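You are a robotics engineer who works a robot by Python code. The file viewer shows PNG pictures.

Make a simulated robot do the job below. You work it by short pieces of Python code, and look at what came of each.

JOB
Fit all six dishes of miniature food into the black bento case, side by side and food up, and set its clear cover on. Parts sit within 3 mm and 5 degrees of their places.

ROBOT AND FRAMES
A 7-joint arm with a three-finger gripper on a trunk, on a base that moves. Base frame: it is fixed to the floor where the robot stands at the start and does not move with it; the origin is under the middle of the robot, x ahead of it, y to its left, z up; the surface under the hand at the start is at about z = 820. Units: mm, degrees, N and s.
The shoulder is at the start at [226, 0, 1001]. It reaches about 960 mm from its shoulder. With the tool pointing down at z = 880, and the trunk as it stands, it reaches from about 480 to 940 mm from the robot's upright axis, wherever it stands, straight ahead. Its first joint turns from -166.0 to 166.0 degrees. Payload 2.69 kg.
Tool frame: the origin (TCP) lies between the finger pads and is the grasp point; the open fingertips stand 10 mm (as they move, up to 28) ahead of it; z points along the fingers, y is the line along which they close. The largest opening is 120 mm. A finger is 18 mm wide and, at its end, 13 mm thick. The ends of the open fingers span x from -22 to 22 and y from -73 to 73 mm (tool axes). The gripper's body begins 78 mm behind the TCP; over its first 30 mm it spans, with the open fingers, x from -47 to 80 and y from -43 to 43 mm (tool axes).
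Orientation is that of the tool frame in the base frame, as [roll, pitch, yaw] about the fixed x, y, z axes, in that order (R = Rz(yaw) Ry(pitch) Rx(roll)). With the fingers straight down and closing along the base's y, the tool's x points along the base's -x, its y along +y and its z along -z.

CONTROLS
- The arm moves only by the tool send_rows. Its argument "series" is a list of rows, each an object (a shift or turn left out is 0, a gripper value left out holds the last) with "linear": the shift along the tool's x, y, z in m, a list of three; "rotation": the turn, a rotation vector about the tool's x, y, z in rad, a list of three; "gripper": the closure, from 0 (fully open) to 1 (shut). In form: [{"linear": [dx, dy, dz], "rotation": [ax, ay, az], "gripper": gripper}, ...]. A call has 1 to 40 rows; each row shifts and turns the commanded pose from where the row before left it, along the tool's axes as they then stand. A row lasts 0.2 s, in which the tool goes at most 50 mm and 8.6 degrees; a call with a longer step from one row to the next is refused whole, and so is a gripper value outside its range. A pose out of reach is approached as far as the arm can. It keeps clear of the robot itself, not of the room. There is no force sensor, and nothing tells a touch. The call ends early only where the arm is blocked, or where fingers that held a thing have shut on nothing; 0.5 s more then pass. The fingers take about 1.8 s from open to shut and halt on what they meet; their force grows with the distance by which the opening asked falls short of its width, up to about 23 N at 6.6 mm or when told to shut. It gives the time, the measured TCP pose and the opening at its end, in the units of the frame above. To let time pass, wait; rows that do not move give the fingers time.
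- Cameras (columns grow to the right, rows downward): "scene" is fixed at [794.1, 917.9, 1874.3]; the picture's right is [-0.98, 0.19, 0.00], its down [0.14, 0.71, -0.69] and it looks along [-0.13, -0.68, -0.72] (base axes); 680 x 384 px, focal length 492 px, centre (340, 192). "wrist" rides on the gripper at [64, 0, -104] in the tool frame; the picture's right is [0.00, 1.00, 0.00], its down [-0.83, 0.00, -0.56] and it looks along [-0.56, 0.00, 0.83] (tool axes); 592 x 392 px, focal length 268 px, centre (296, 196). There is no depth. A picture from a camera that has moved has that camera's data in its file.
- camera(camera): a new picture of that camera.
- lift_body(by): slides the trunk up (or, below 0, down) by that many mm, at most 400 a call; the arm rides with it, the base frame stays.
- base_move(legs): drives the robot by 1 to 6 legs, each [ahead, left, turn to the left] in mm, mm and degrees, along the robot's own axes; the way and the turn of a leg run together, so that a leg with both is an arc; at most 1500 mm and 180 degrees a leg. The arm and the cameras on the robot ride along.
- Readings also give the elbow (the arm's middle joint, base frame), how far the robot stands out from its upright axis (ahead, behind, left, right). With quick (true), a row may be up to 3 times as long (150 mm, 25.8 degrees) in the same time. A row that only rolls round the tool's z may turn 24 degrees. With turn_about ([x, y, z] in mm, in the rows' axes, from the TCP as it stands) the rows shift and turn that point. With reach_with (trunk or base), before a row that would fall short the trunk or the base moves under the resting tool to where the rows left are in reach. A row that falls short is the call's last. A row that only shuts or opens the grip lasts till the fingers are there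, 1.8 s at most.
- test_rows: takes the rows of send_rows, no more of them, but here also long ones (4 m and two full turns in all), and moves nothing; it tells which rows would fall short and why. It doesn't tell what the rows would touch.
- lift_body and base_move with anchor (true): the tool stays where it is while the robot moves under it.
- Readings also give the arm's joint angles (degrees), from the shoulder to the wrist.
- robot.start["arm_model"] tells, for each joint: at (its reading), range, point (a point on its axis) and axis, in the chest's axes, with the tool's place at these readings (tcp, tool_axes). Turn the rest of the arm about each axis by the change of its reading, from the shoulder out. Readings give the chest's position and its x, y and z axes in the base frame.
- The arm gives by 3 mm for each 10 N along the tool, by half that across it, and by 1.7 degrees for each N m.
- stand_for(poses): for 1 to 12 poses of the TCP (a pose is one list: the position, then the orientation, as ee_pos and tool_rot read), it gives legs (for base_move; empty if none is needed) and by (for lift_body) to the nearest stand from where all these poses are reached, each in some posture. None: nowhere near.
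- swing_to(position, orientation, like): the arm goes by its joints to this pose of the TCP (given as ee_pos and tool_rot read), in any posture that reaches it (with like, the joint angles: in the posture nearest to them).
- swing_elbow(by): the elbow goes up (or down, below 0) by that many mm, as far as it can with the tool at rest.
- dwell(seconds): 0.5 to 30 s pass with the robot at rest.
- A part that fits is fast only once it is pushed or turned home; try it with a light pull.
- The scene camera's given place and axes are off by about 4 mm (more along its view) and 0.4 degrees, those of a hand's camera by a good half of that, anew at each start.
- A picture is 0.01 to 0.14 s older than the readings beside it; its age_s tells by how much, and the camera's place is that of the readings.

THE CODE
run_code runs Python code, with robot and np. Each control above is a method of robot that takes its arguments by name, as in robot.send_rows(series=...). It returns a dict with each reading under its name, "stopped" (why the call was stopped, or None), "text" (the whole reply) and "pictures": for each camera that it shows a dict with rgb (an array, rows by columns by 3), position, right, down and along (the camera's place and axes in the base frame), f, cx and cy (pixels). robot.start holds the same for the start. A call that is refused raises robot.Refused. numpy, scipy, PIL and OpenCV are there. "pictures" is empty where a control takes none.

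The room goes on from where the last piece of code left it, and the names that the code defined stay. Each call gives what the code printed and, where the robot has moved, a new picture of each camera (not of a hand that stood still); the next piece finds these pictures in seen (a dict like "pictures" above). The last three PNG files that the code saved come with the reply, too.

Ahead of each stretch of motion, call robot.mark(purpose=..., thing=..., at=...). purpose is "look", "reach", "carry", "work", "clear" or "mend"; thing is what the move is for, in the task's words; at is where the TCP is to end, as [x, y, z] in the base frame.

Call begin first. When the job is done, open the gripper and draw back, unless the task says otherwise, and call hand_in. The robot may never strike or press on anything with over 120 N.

Request:
begin()

```text
The code runs in /workdir/runs/start0.
time_s: 0.0
ee_pos: [457.0, -196.2, 1076.4]
tool_rot: [179.9, -0.1, 179.9]
gripper_width: 119.9
joint angles: [-25.2, 110.2, 48.0, 117.4, 49.5, 113.4, 71.2]
elbow: [535.7, 117.5, 1149.0]
trunk travel left (down, up): [-578.0, 35.0]
robot x, y, heading: [1.7, -0.0, -0.2]
stands out: [610.0, 306.0, 306.0, 306.0]
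chest position: [127.4, -0.6, 1001.9]
chest axes: [[1.0, 0.0, 0.0], [0.0, 1.0, 0.0], [0.0, 0.0, 1.0]]
at 0 s; pictures: scene, wrist
```

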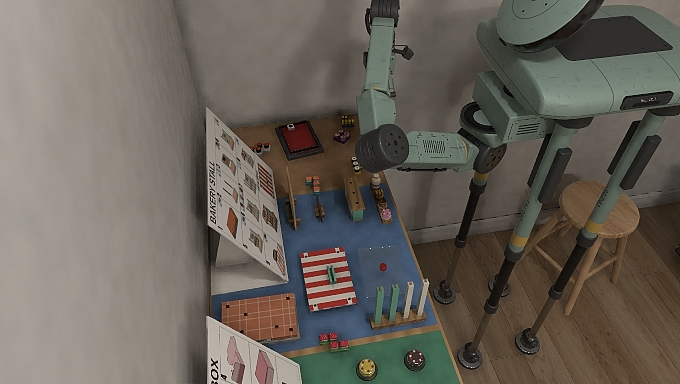

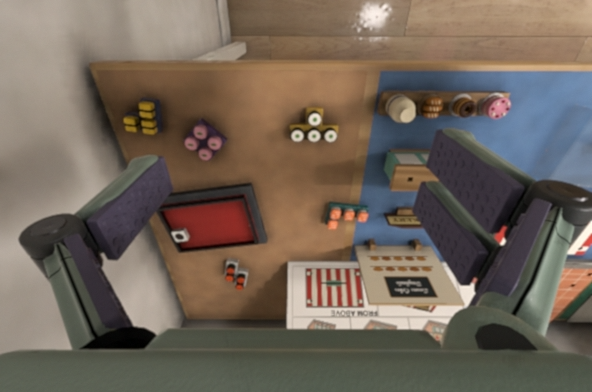

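```python
from PIL import Image
import cv2, json
S=robot.start
print({k:v for k,v in S.items() if k not in ('pictures','text')})
for c,p in S['pictures'].items():
    print(c,{k:v for k,v in p.items() if k!='rgb'})
def crop(p,box,scale,name):
    im=Image.fromarray(p['rgb']).crop(box)
    im=im.resize((im.width*scale,im.height*scale),Image.BICUBIC); im.save(name)
crop(S['pictures']['scene'],(230,90,400,210),7,'a.png')
crop(S['pictures']['wrist'],(100,70,400,320),4,'b.png')
```

```text
{'stopped': None, 'time_s': 0.0, 'ee_pos': [457.0, -196.2, 1076.4], 'tool_rot': [179.9, -0.1, 179.9], 'gripper_width': 119.9, 'joint angles': [-25.2, 110.2, 48.0, 117.4, 49.5, 113.4, 71.2], 'elbow': [535.7, 117.5, 1149.0], 'trunk travel left (down, up)': [-578.0, 35.0], 'robot x, y, heading': [1.7, -0.0, -0.2], 'stands out': [610.0, 306.0, 306.0, 306.0], 'chest position': [127.4, -0.6, 1001.9], 'chest axes': [[1.0, 0.0, 0.0], [0.0, 1.0, 0.0], [0.0, 0.0, 1.0]], 'arm_model': {'at': [-25.16, 110.24, 48.0, 117.44, 49.47, 113.41, 71.16], 'range': [[-164.0, 164.0], [-66.0, 124.0], [-147.0, 147.0], [2.0, 147.0], [-164.0, 164.0], [-115.0, 115.0], [-172.0, 172.0]], 'point': [[100.0, 0.0, 100.0], [100.0, 0.0, 0.0], [191.7, 43.1, 37.4], [409.5, 116.4, 146.7], [403.6, 16.3, 213.6], [330.9, -196.2, 310.9], [330.9, -196.2, 240.9]], 'axis': [[0.0, 0.0, -1.0], [0.4252, -0.9051, 0.0], [0.8492, 0.3989, 0.346], [0.5172, -0.4963, -0.6973], [-0.2968, -0.8682, 0.3977], [0.9463, -0.3234, 0.0001], [0.0, -0.0005, -1.0]], 'slides': [False, False, False, False, False, False, False], 'tcp': [330.9, -196.3, 75.5], 'tool_axes': [[-1.0, 0.0005, 0.0], [0.0005, 1.0, -0.0005], [0.0, -0.0005, -1.0]]}}
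scene {'position': array([ 794.1,  917.9, 1874.3]), 'right': array([-0.9814,  0.1918,  0.    ]), 'down': array([ 0.1382,  0.7074, -0.6932]), 'along': array([-0.1329, -0.6803, -0.7207]), 'f': 492.0, 'cx': 340.0, 'cy': 192.0, 'age_s': 0.019}
wrist {'position': array([ 393.8, -197.7, 1179.7]), 'right': array([-0.0043,  1.    , -0.0012]), 'down': array([0.8308, 0.0042, 0.5565]), 'along': array([ 0.5565,  0.0014, -0.8308]), 'f': 268.2, 'cx': 296.0, 'cy': 196.0, 'age_s': 0.031}
at 0 s; pictures: a.png, b.png
```

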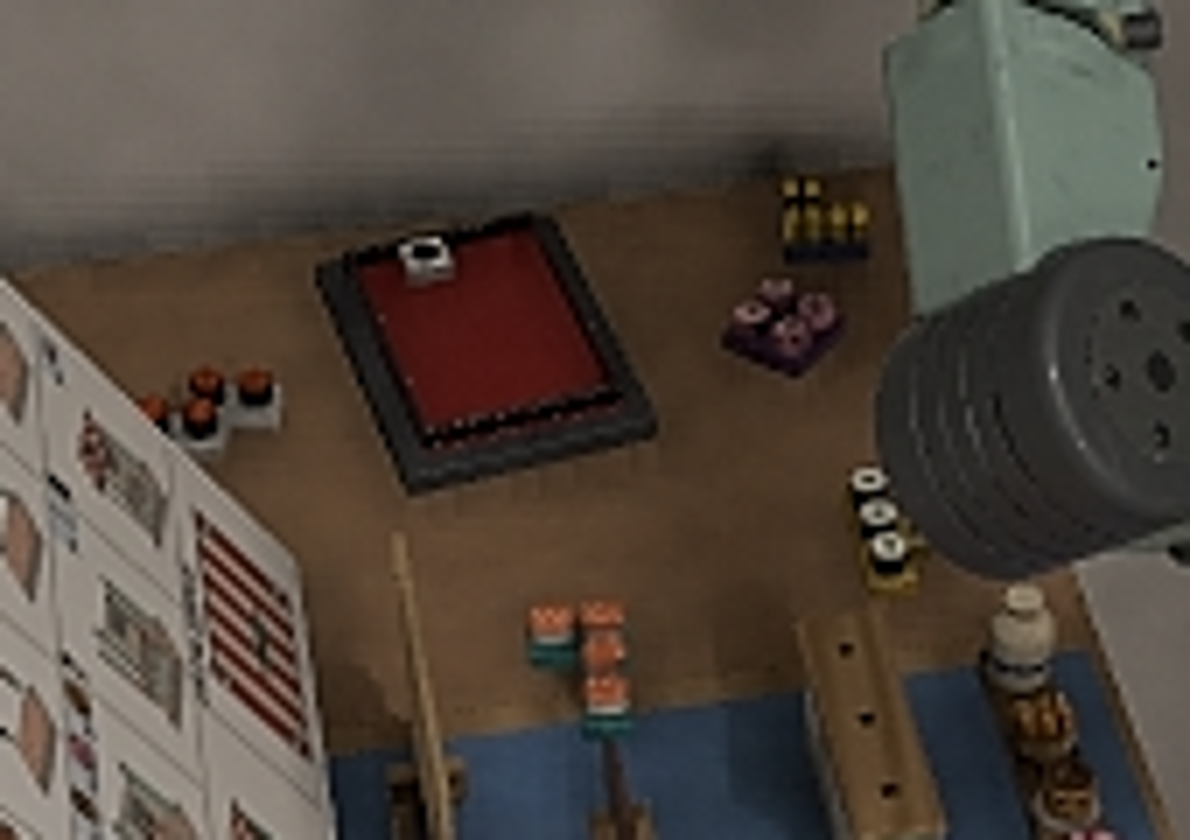

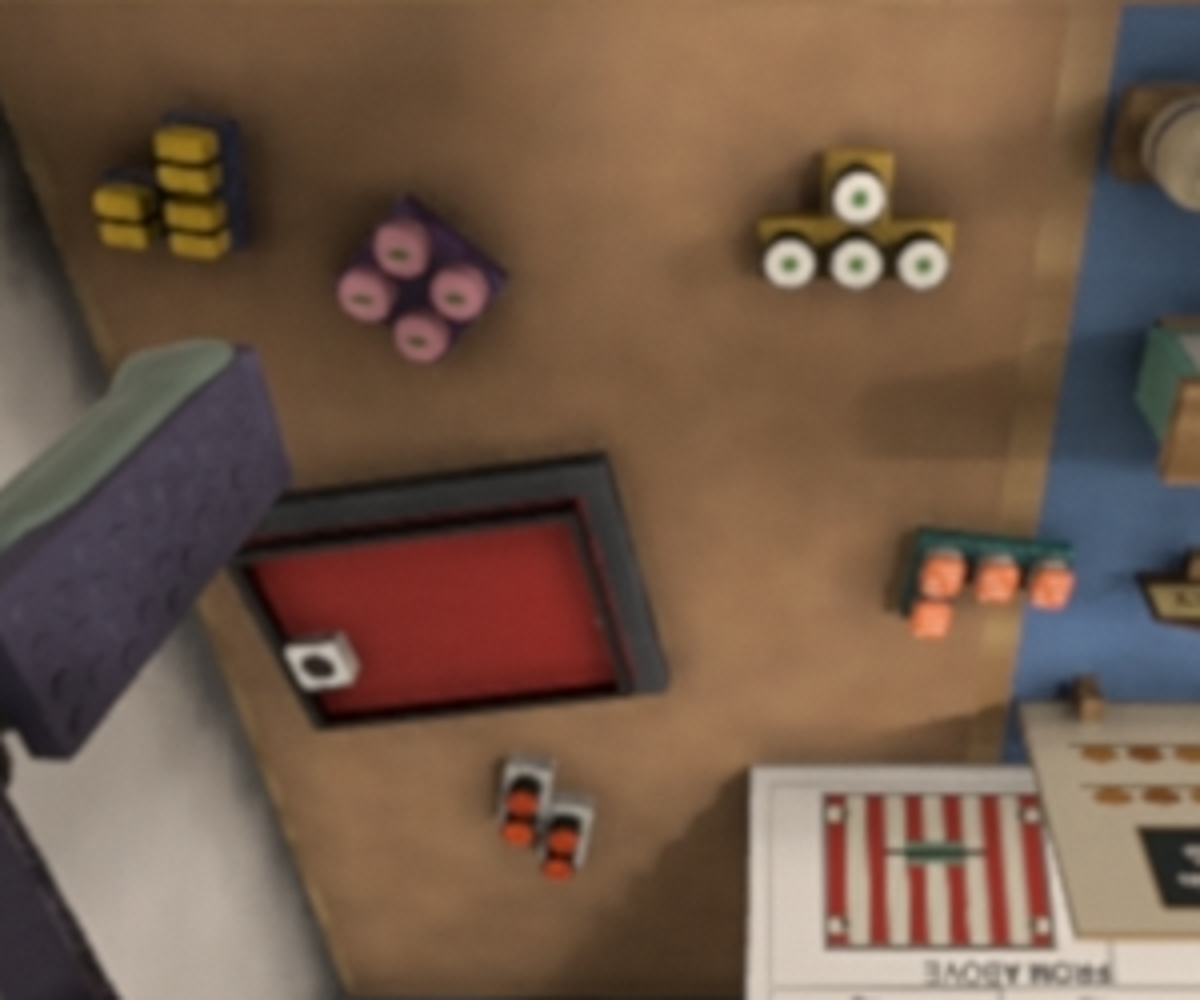

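```python
crop(S['pictures']['scene'],(270,220,470,384),6,'a.png')
crop(S['pictures']['scene'],(190,80,480,384),4,'b.png')
crop(S['pictures']['wrist'],(0,0,592,392),2,'c.png')
```

```text
at 0 s; pictures: a.png, b.png, c.png
```

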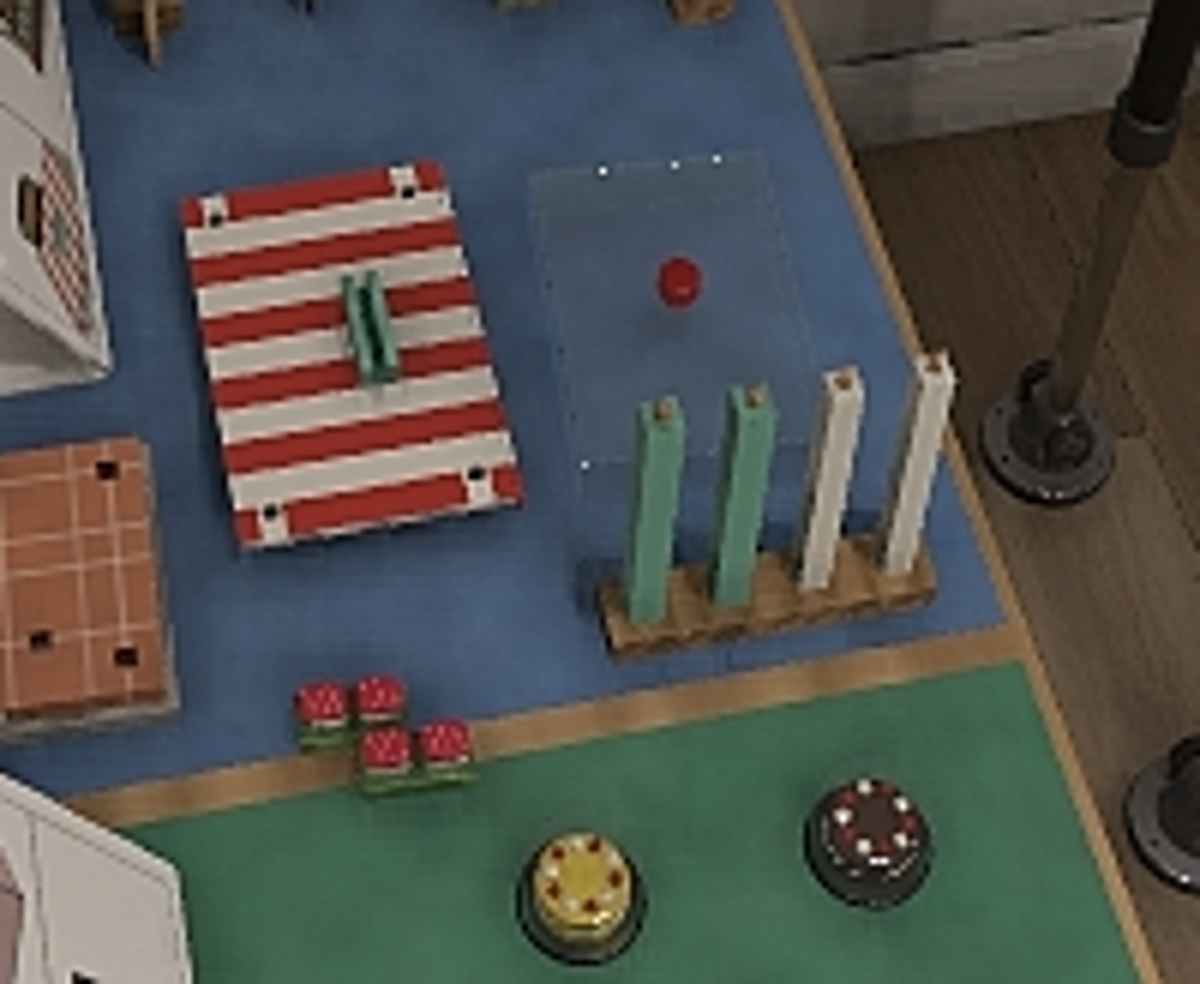

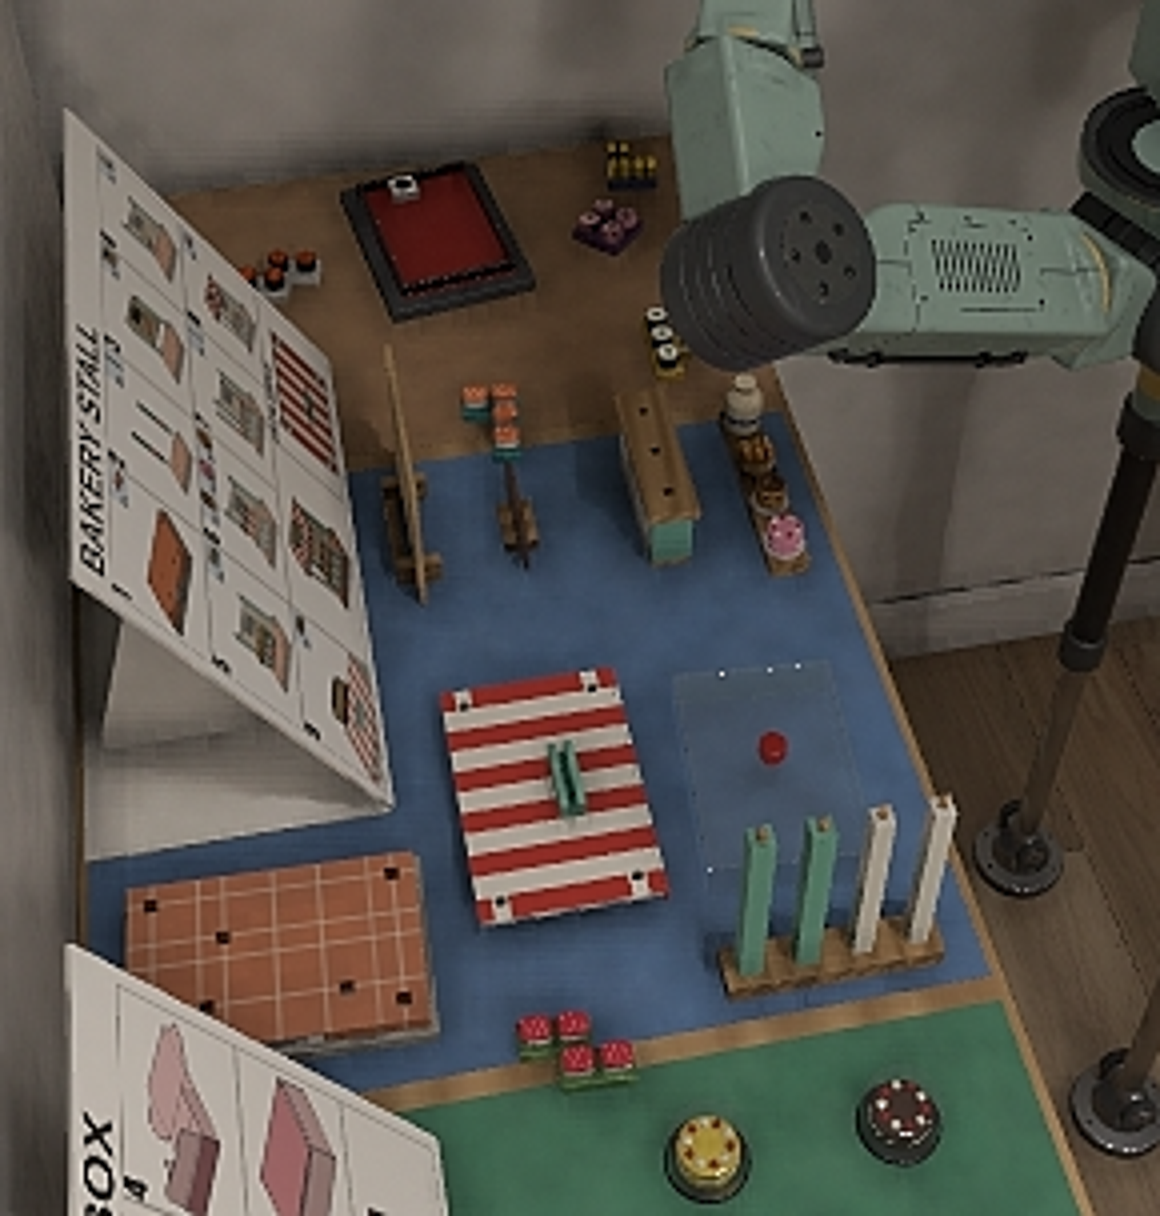

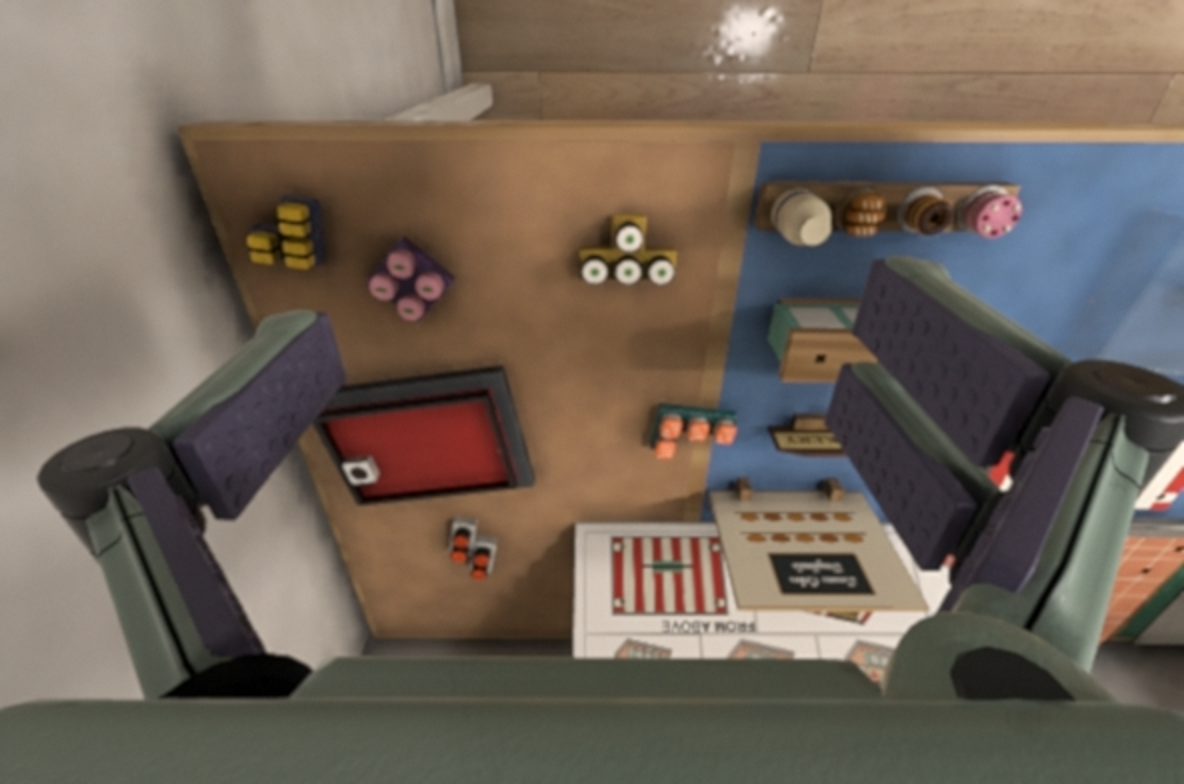

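```python
from scipy.spatial.transform import Rotation as Rot
from PIL import ImageDraw
def ray(p,u,v):
    d=p['along']+p['right']*(u-p['cx'])/p['f']+p['down']*(v-p['cy'])/p['f']
    return np.array(p['position'],float),d/np.linalg.norm(d)
def onz(p,u,v,z):
    o,d=ray(p,u,v); return o+d*(z-o[2])/d[2]
def proj(p,X):
    X=np.asarray(X,float)-p['position']
    w=X@p['along']
    return np.stack([p['cx']+p['f']*(X@p['right'])/w,p['cy']+p['f']*(X@p['down'])/w],-1)
def tri(obs):
    A=np.zeros((3,3));b=np.zeros(3)
    for p,u,v in obs:
        o,d=ray(p,u,v);M=np.eye(3)-np.outer(d,d);A+=M;b+=M@o
    X=np.linalg.solve(A,b)
    return X,[np.round(proj(p,X)-[u,v],1) for p,u,v in obs]
def ortho(p,x0,x1,y0,y1,z,s,name=None,grid=20):
    # picture: right = +y, down = +x
    xs=x0+(np.arange(int((x1-x0)*s))+.5)/s; ys=y0+(np.arange(int((y1-y0)*s))+.5)/s
    X,Y=np.meshgrid(xs,ys,indexing='ij')
    uv=proj(p,np.stack([X,Y,np.full_like(X,z)],-1)).astype(np.float32)-0.5
    im=cv2.remap(p['rgb'],uv[...,0],uv[...,1],cv2.INTER_CUBIC)
    I=Image.fromarray(im)
    if grid:
        d=ImageDraw.Draw(I,'RGBA')
        for x in np.arange(np.ceil(x0/grid)*grid,x1,grid):
            d.line([(0,(x-x0)*s),(I.width,(x-x0)*s)],fill=(255,255,255,60)); d.text((2,(x-x0)*s),str(int(x)),fill=(0,255,255,255))
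        for y in np.arange(np.ceil(y0/grid)*grid,y1,grid):
            d.line([((y-y0)*s,0),((y-y0)*s,I.height)],fill=(255,255,255,60)); d.text(((y-y0)*s+2,2),str(int(y)),fill=(0,255,255,255))
    if name: I.save(name)
    return I
sc0=S['pictures']['scene'];w0=S['pictures']['wrist']
ortho(w0,380,840,-540,-60,820,2.5,'a.png')
ortho(sc0,380,840,-540,-60,820,2.5,'b.png')
ortho(sc0,380,1000,-560,560,820,1.2,'c.png',grid=50)
print(tri([(sc0,230+426/7,90+253/7),(w0,100+317/4,70+666/4)]))
print(tri([(sc0,230+878/7,90+514/7),(w0,100+856/4,70+265/4)]))
print(tri([(sc0,230+607/7,90+690/7),(w0,100+1050/4,70+590/4)]))
print(tri([(sc0,230+657/7,90+432/7),(w0,100+604/4,70+452/4)]))
print(tri([(sc0,230+410/7,90+494/7),(w0,100+668/4,70+688/4)]))
```

```text
(array([ 706.34775635, -395.34699186,  837.30346309]), [array([-0.2, -0.3]), array([ 0.5, -0.5])])
(array([ 530.06417461, -174.1601317 ,  834.0433151 ]), [array([0.6, 0.3]), array([-0.7,  1.3])])
(array([666.74180513, -88.76909305, 835.63419931]), [array([0.2, 0.1]), array([-0.2,  0.4])])
(array([ 614.77072519, -269.23453672,  814.68107523]), [array([0.2, 0.2]), array([-0.3,  0.5])])
(array([ 734.2499629 , -248.12708603,  819.04641622]), [array([-0.5, -0.6]), array([ 0.8, -1.1])])
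at 0 s; pictures: a.png, b.png, c.png
```

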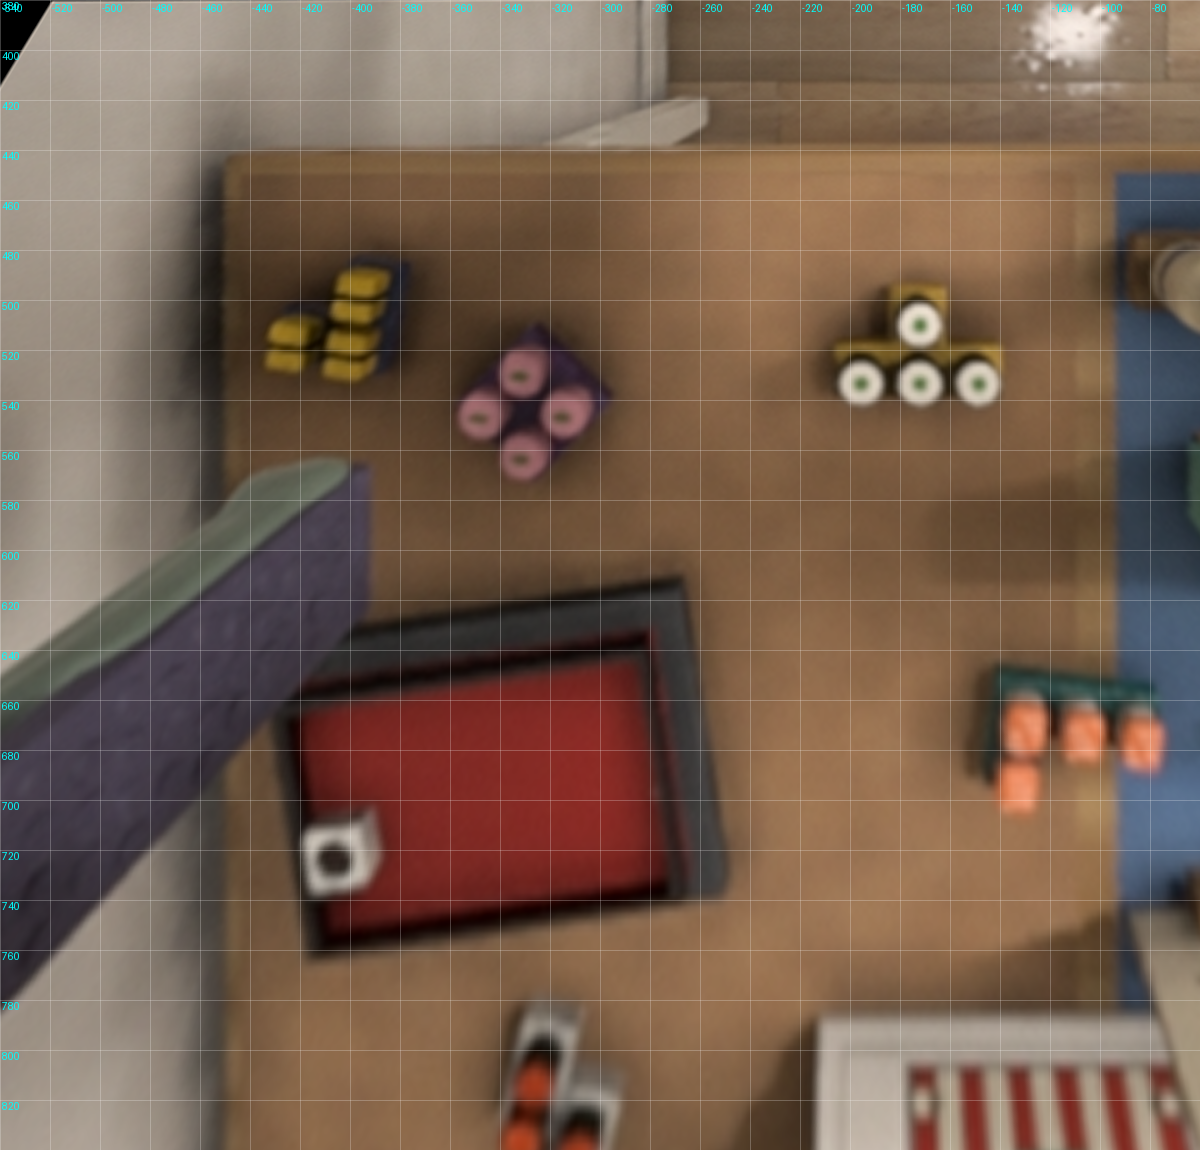

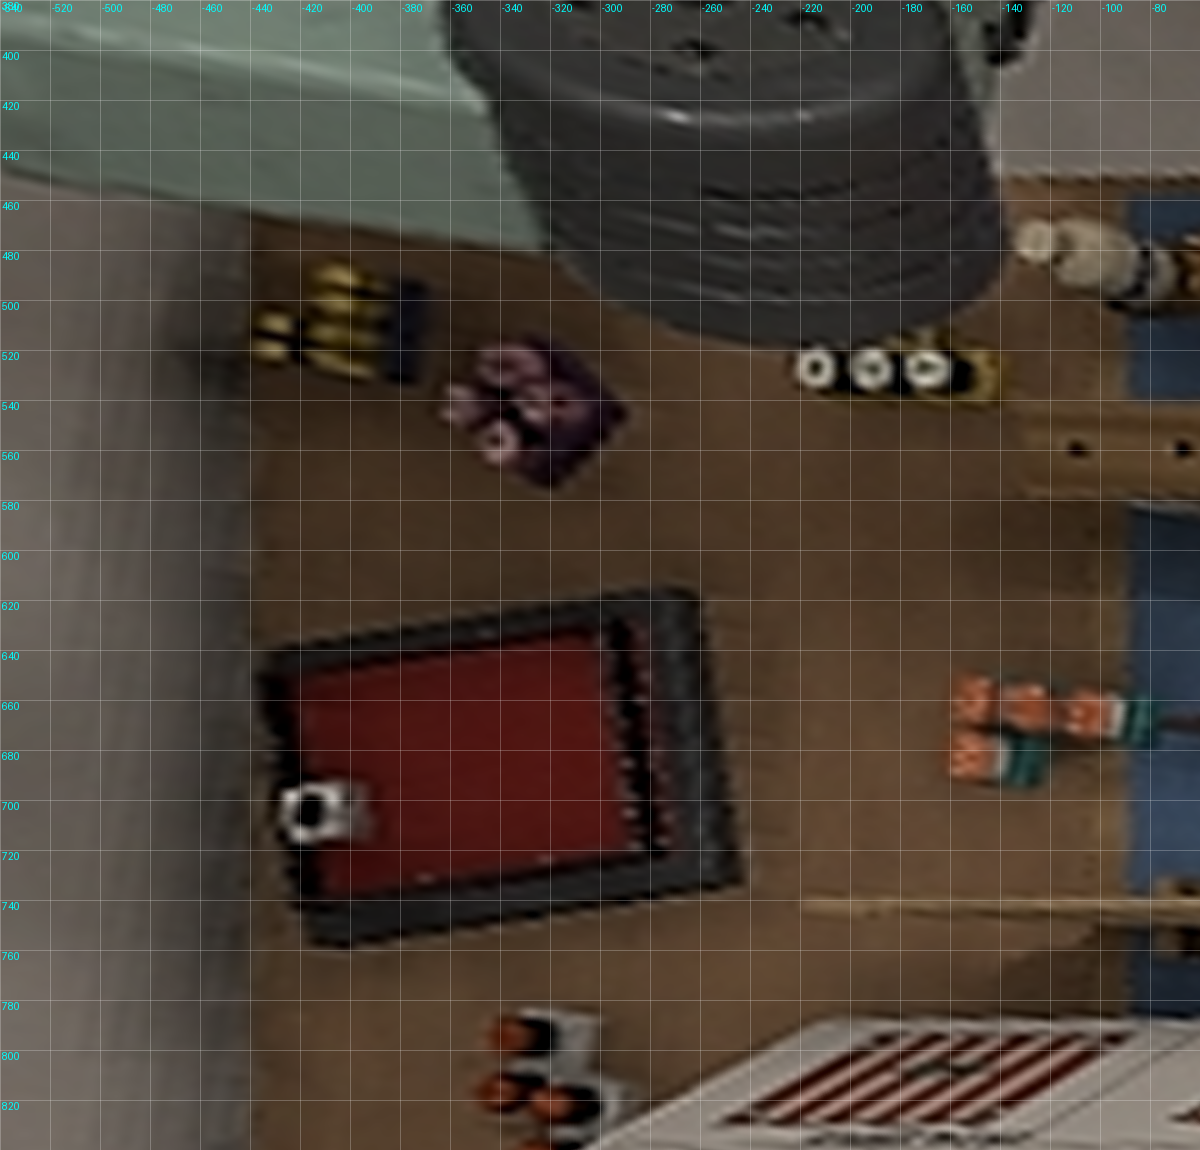

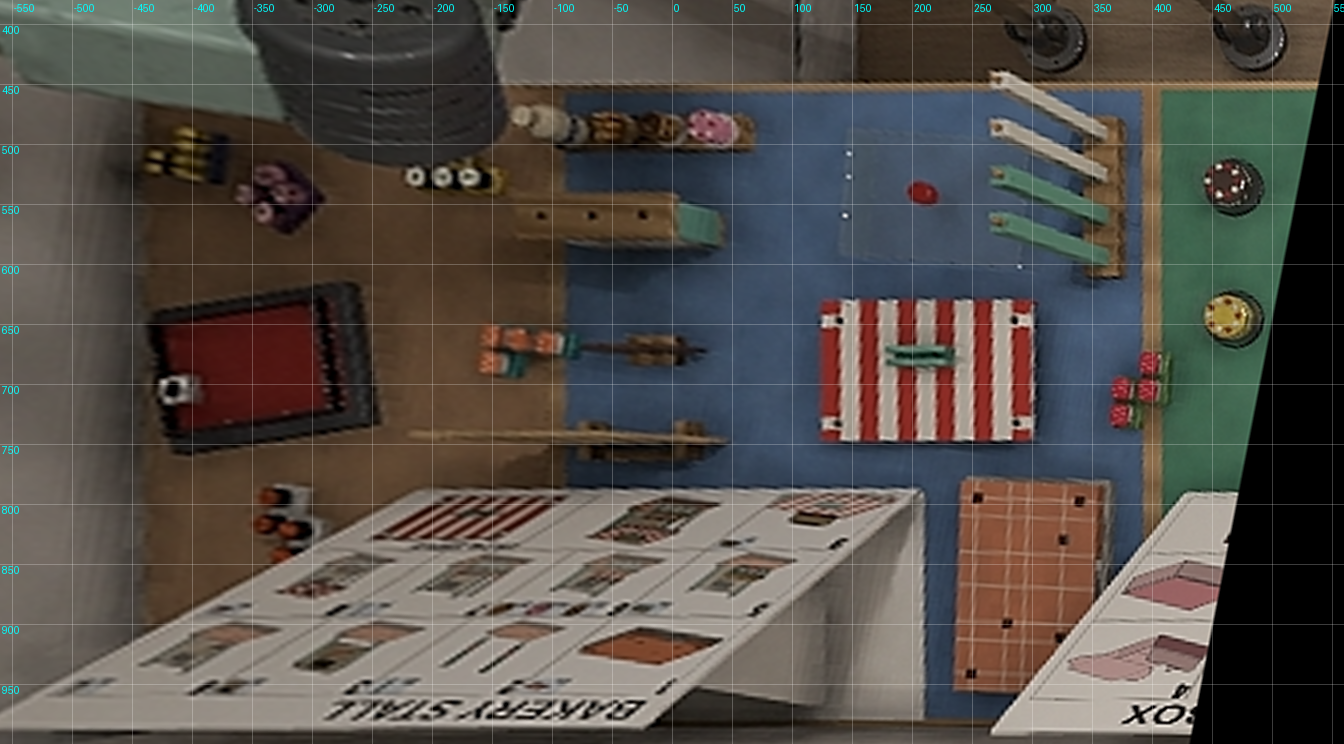

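```python
P={'V':[(0,1),(1,0),(1,1)],'O':[(0,0),(0,1),(1,0),(1,1)],'T':[(0,1),(1,0),(1,1),(1,2)],
   'L':[(0,0),(0,1),(0,2),(1,0)],'S':[(0,0),(1,0),(1,1),(2,1)],'Z':[(0,1),(1,1),(1,0),(2,0)]}
def rots(c):
    out=[]
    for k in range(4):
        m=(min(a for a,b in c),min(b for a,b in c))
        n=tuple(sorted((a-m[0],b-m[1]) for a,b in c))
        if n not in [o for _,o in out]: out.append((k*90,n))
        c=[(-b,a) for a,b in c]
    return out
def solve(block):
    sols=[]
    def rec(g,left,pl):
        if not left: sols.append((dict(g),dict(pl)));return
        f=next((r,c) for r in range(4) for c in range(6) if (r,c) not in g)
        for n in left:
            for k,o in rots(P[n]):
                cs=[(f[0]+a-o[0][0],f[1]+b-o[0][1]) for a,b in o]
                if all(0<=r<4 and 0<=c<6 and (r,c) not in g for r,c in cs):
                    g2=dict(g);g2.update({x:n for x in cs});rec(g2,[x for x in left if x!=n],{**pl,n:k})
    rec({block:'#'},list(P),{})
    return sols
for g,pl in solve((2,0)):
    print('\n'.join(' '.join(g[(r,c)] for c in range(6)) for r in range(4)),pl,'\n')
ortho(w0,600,780,-450,-230,835,5,'a.png',grid=10)
ortho(sc0,600,780,-450,-230,835,5,'b.png',grid=10)
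crop(sc0,(320,0,520,200),5,'c.png')
print(onz(w0,229,20,0),onz(w0,218,20,90))
```

```text
O O Z Z L L
O O S Z Z L
# T S S V L
T T T S V V {'O': 0, 'Z': 90, 'L': 270, 'S': 0, 'T': 0, 'V': 270} 

[ 406.01548274 -445.51074464    0.        ] [ 405.24475518 -463.99460206   90.        ]
at 0 s; pictures: a.png, b.png, c.png
```

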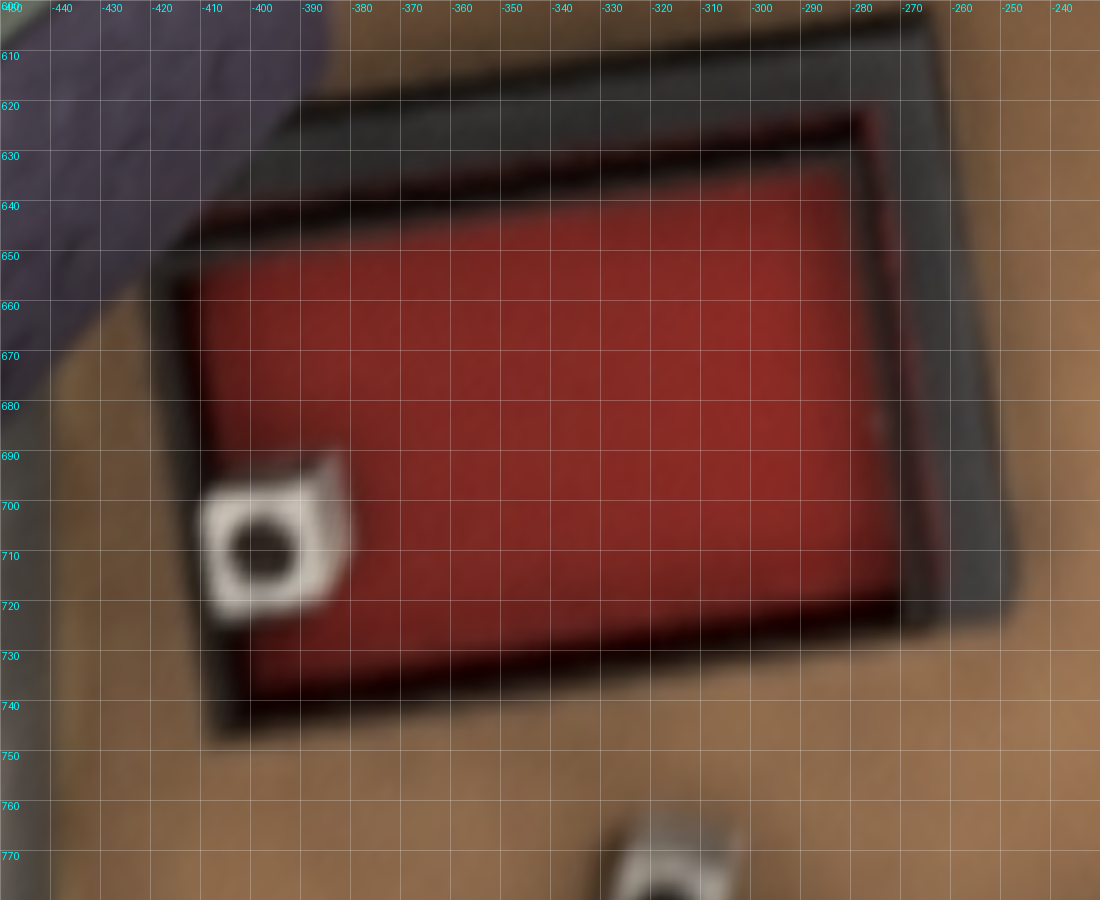

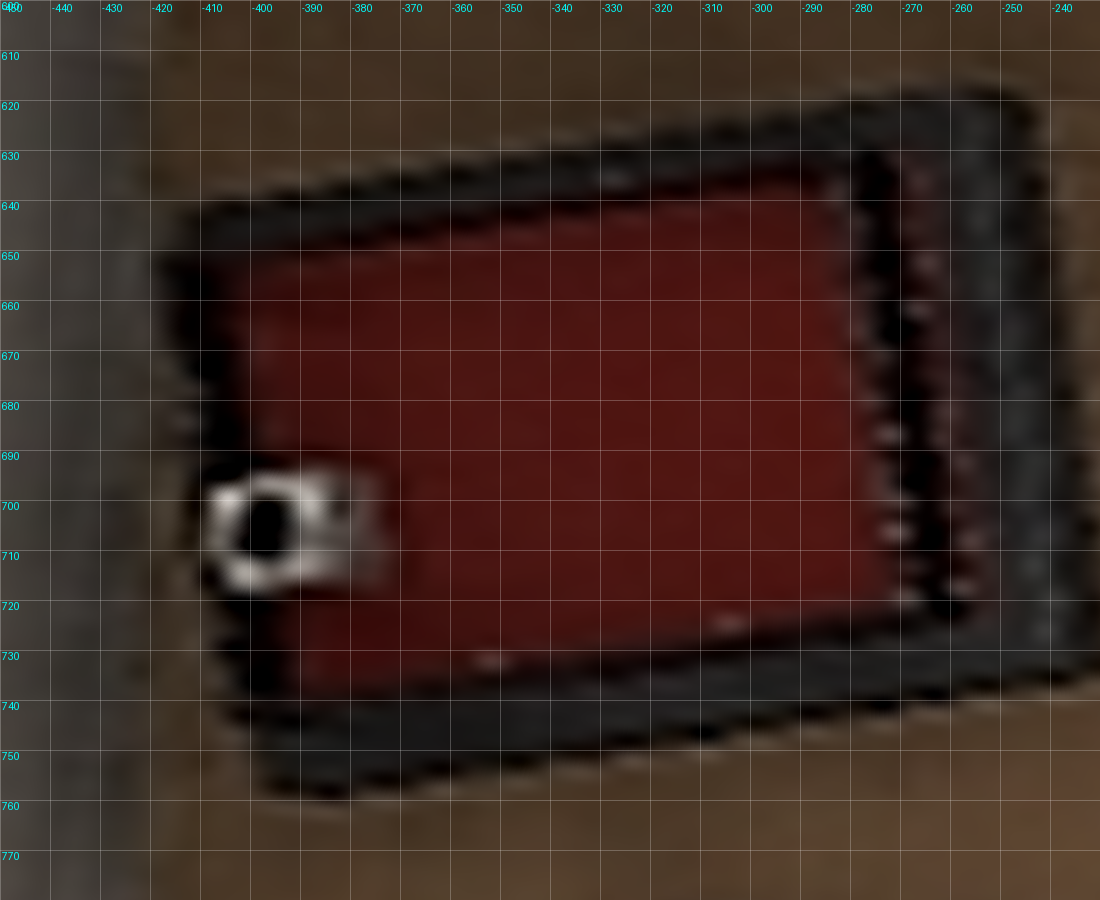

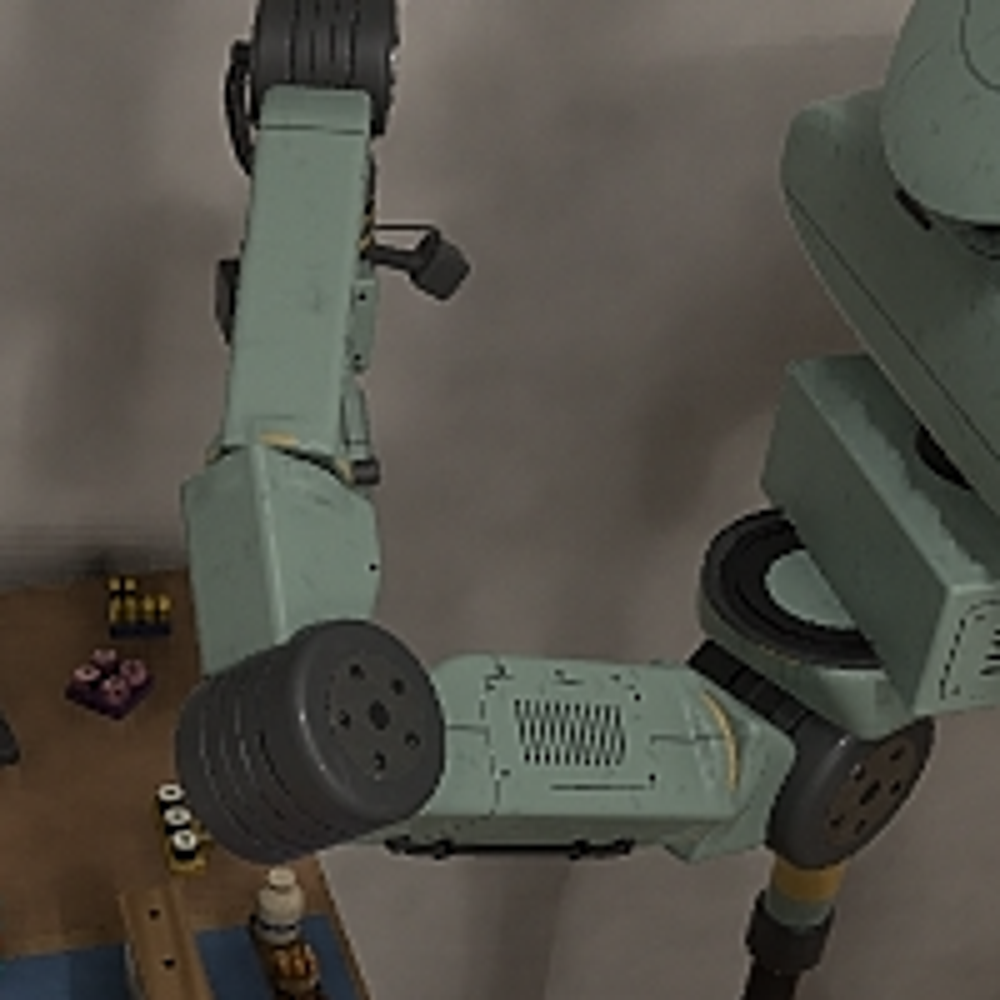

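```python
from scipy.spatial.transform import Slerp
from scipy.optimize import least_squares
from scipy.ndimage import gaussian_filter1d, map_coordinates, gaussian_filter
def Rrpy(r): return Rot.from_euler('xyz',r,degrees=True)
def Ryaw(y): return Rrpy([180,0,y])
cmd={'p':np.array(S['ee_pos'],float),'yaw':180.0,'R':Rrpy(S['tool_rot']),'g':0.0}
last=S; LOG=[]
def plan(wps,v=180,w=38,smooth=True,nmin=2):
    # wps: list of (x,y,z,yaw,grip); eased, corner-rounded path
    Q=np.array([[*cmd['p'],cmd['yaw'],cmd['g']]]+[list(q) for q in wps],float)
    d=np.diff(Q,axis=0)
    T=np.maximum(np.maximum(np.linalg.norm(d[:,:3],axis=1)/v,abs(d[:,3])/w),1e-3)
    t=np.r_[0,np.cumsum(T)]
    ramp=0.4
    n=max(nmin,int(np.ceil((t[-1]+ramp)/0.2)))
    t=t*(n*0.2-ramp)/t[-1] if n*0.2>ramp+1e-6 else t
    out=[]
    for k in range(1,n+1):
        ts=k*0.2-np.linspace(0,ramp,21)
        out.append([np.interp(ts,t,Q[:,j]).mean() for j in range(5)])
    out=np.array(out); out[-1]=Q[-1]
    return out
def torows(path):
    p=cmd['p'].copy();R=cmd['R'];rows=[]
    for q in path:
        R2=Ryaw(q[3])
        rows.append({'linear':[float(a) for a in R.inv().apply(q[:3]-p)/1000],'rotation':[float(a) for a in (R.inv()*R2).as_rotvec()],'gripper':float(np.clip(q[4],0,1))})
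        p=q[:3].copy();R=R2
    return rows
def show(r): print({k:r[k] for k in ('stopped','time_s','ee_pos','tool_rot','gripper_width','joint angles','elbow','chest position') if k in r})
def run(path):
    global last
    for i in range(0,len(path),40):
        pp=path[i:i+40]
        r=robot.send_rows(series=torows(pp)); last=r
        q=pp[-1]; cmd.update(p=q[:3].copy(),yaw=q[3],R=Ryaw(q[3]),g=q[4])
        show(r)
        if r['stopped']: print(r['text']); break
    return r
def go(*wps,**k): return run(plan(wps,**k))
def test(*wps,**k):
    path=plan(wps,**k)
    if len(path)>40: path=path[np.linspace(0,len(path)-1,40).astype(int)]
    print(robot.test_rows(series=torows(path))['text'])
PIC={'start':dict(w0,ee=np.array(S['ee_pos']),rot=np.array(S['tool_rot']),gw=S['gripper_width'],cp=cmd['p'].copy(),cyaw=180.)}
SC={'start':sc0}
def snap(name,n=4):
    rs=[robot.camera(camera='wrist') for _ in range(n)]
    p=dict(rs[-1]['pictures']['wrist'])
    p['rgb']=np.clip(np.mean([r['pictures']['wrist']['rgb'].astype(float) for r in rs],0)+.5,0,255).astype(np.uint8)
    r=rs[-1] if 'ee_pos' in rs[-1] else last
    p.update(ee=np.array(r['ee_pos']),rot=np.array(r['tool_rot']),gw=r['gripper_width'],cp=cmd['p'].copy(),cyaw=cmd['yaw'])
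    PIC[name]=p; SC[name]=robot.camera(camera='scene')['pictures']['scene']
    print(name,p['ee'],p['rot'],p['gw'],p['position'])
    return p
test((530,-173,940,180,.35))
robot.mark(purpose='reach',thing='dish of maki rolls',at=[530,-173,850])
go((530,-173,940,180,.35))
p=snap('T_h'); crop(p,(0,0,592,392),2,'a.png')
```

```text
every row is in reach
{'stopped': None, 'time_s': 1.8, 'ee_pos': [528.5, -174.5, 940.5], 'tool_rot': [-179.7, -0.2, 180.0], 'gripper_width': 77.5, 'joint angles': [-36.7, 103.5, 66.9, 125.7, 65.0, 99.7, 86.1], 'elbow': [521.4, 183.2, 1098.3], 'chest position': [127.4, -0.6, 1001.8]}
T_h [ 528.5 -174.5  940.5] [-179.7   -0.2  180. ] 77.5 [ 466.4 -173.7 1042.5]
at 2 s; pictures: scene, wrist, a.png
```

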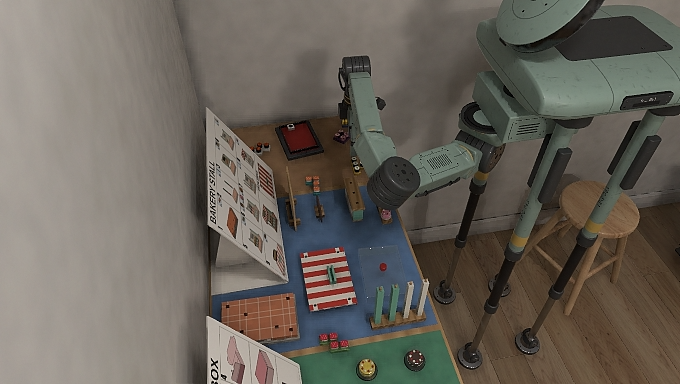

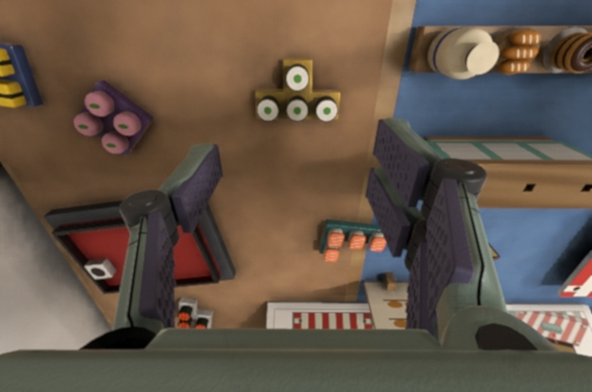

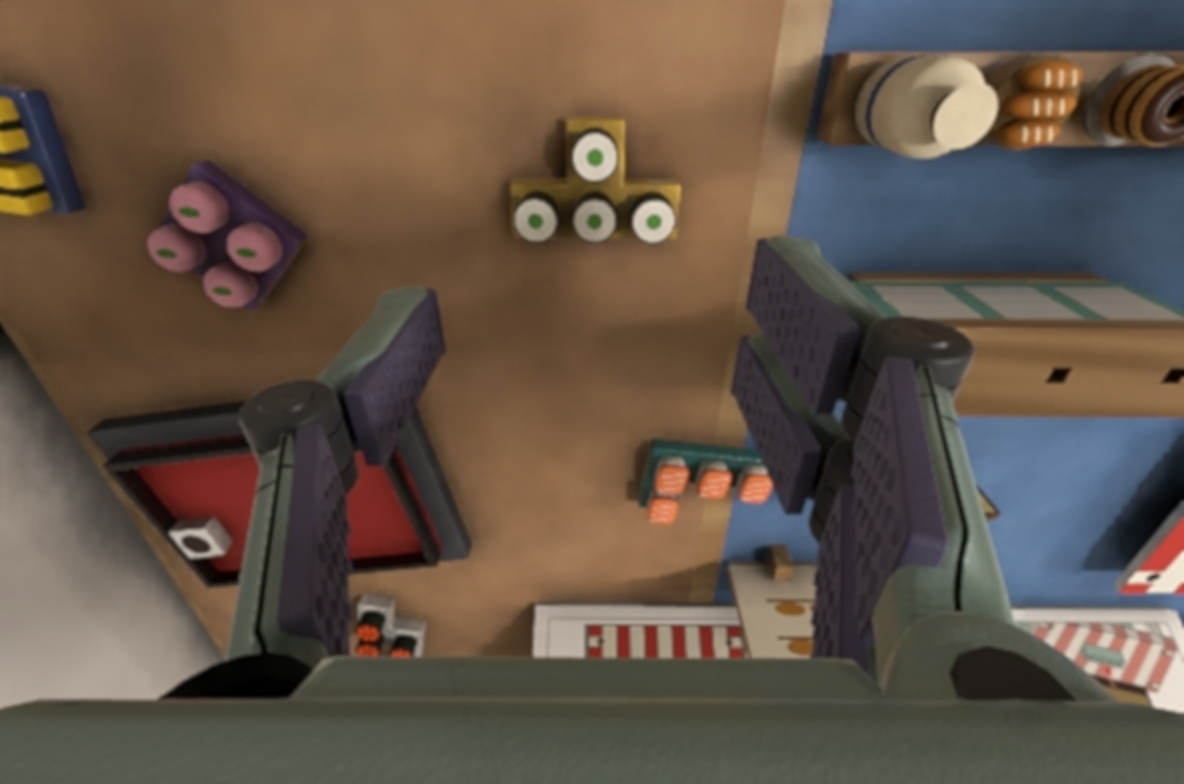

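```python
def cropg(p,box,scale,name,step=10,gamma=1.0,pts=None,lines=None):
    a=p['rgb']
    if gamma!=1: a=(255*(a/255.)**gamma).astype(np.uint8)
    im=Image.fromarray(a).crop(box)
    im=im.resize((im.width*scale,im.height*scale),Image.BICUBIC)
    d=ImageDraw.Draw(im,'RGBA')
    for u in range(-(-box[0]//step)*step,box[2],step):
        x=(u-box[0])*scale; d.line([(x,0),(x,8)],fill=(0,255,255,255)); d.text((x+2,8),str(u),fill=(0,255,255,255))
    for v in range(-(-box[1]//step)*step,box[3],step):
        y=(v-box[1])*scale; d.line([(0,y),(8,y)],fill=(0,255,255,255)); d.text((10,y-5),str(v),fill=(0,255,255,255))
    if pts is not None:
        for u,v in pts:
            x=(u-box[0])*scale;y=(v-box[1])*scale; d.ellipse([x-2,y-2,x+2,y+2],fill=(0,255,0,255))
    if lines is not None:
        for L in lines:
            d.line([((u-box[0])*scale,(v-box[1])*scale) for u,v in L],fill=(0,255,0,200))
    im.save(name)
p=PIC['T_h']
cropg(p,(230,45,365,140),9,'a.png',gamma=.7)
cropg(p,(0,30,170,170),7,'b.png',gamma=.7)
cropg(p,(30,180,250,310),6,'c.png',gamma=.6)
print({k:v for k,v in p.items() if k!='rgb'})
```

```text
{'position': array([ 466.4, -173.7, 1042.5]), 'right': array([-0.0023,  1.    , -0.0052]), 'down': array([0.8342, 0.0048, 0.5514]), 'along': array([ 0.5515, -0.0031, -0.8342]), 'f': 268.2, 'cx': 296.0, 'cy': 196.0, 'age_s': 0.029, 'ee': array([ 528.5, -174.5,  940.5]), 'rot': array([-179.7,   -0.2,  180. ]), 'gw': 77.5, 'cp': array([ 530., -173.,  940.]), 'cyaw': np.float64(180.0)}
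at 2 s; pictures: a.png, b.png, c.png
```

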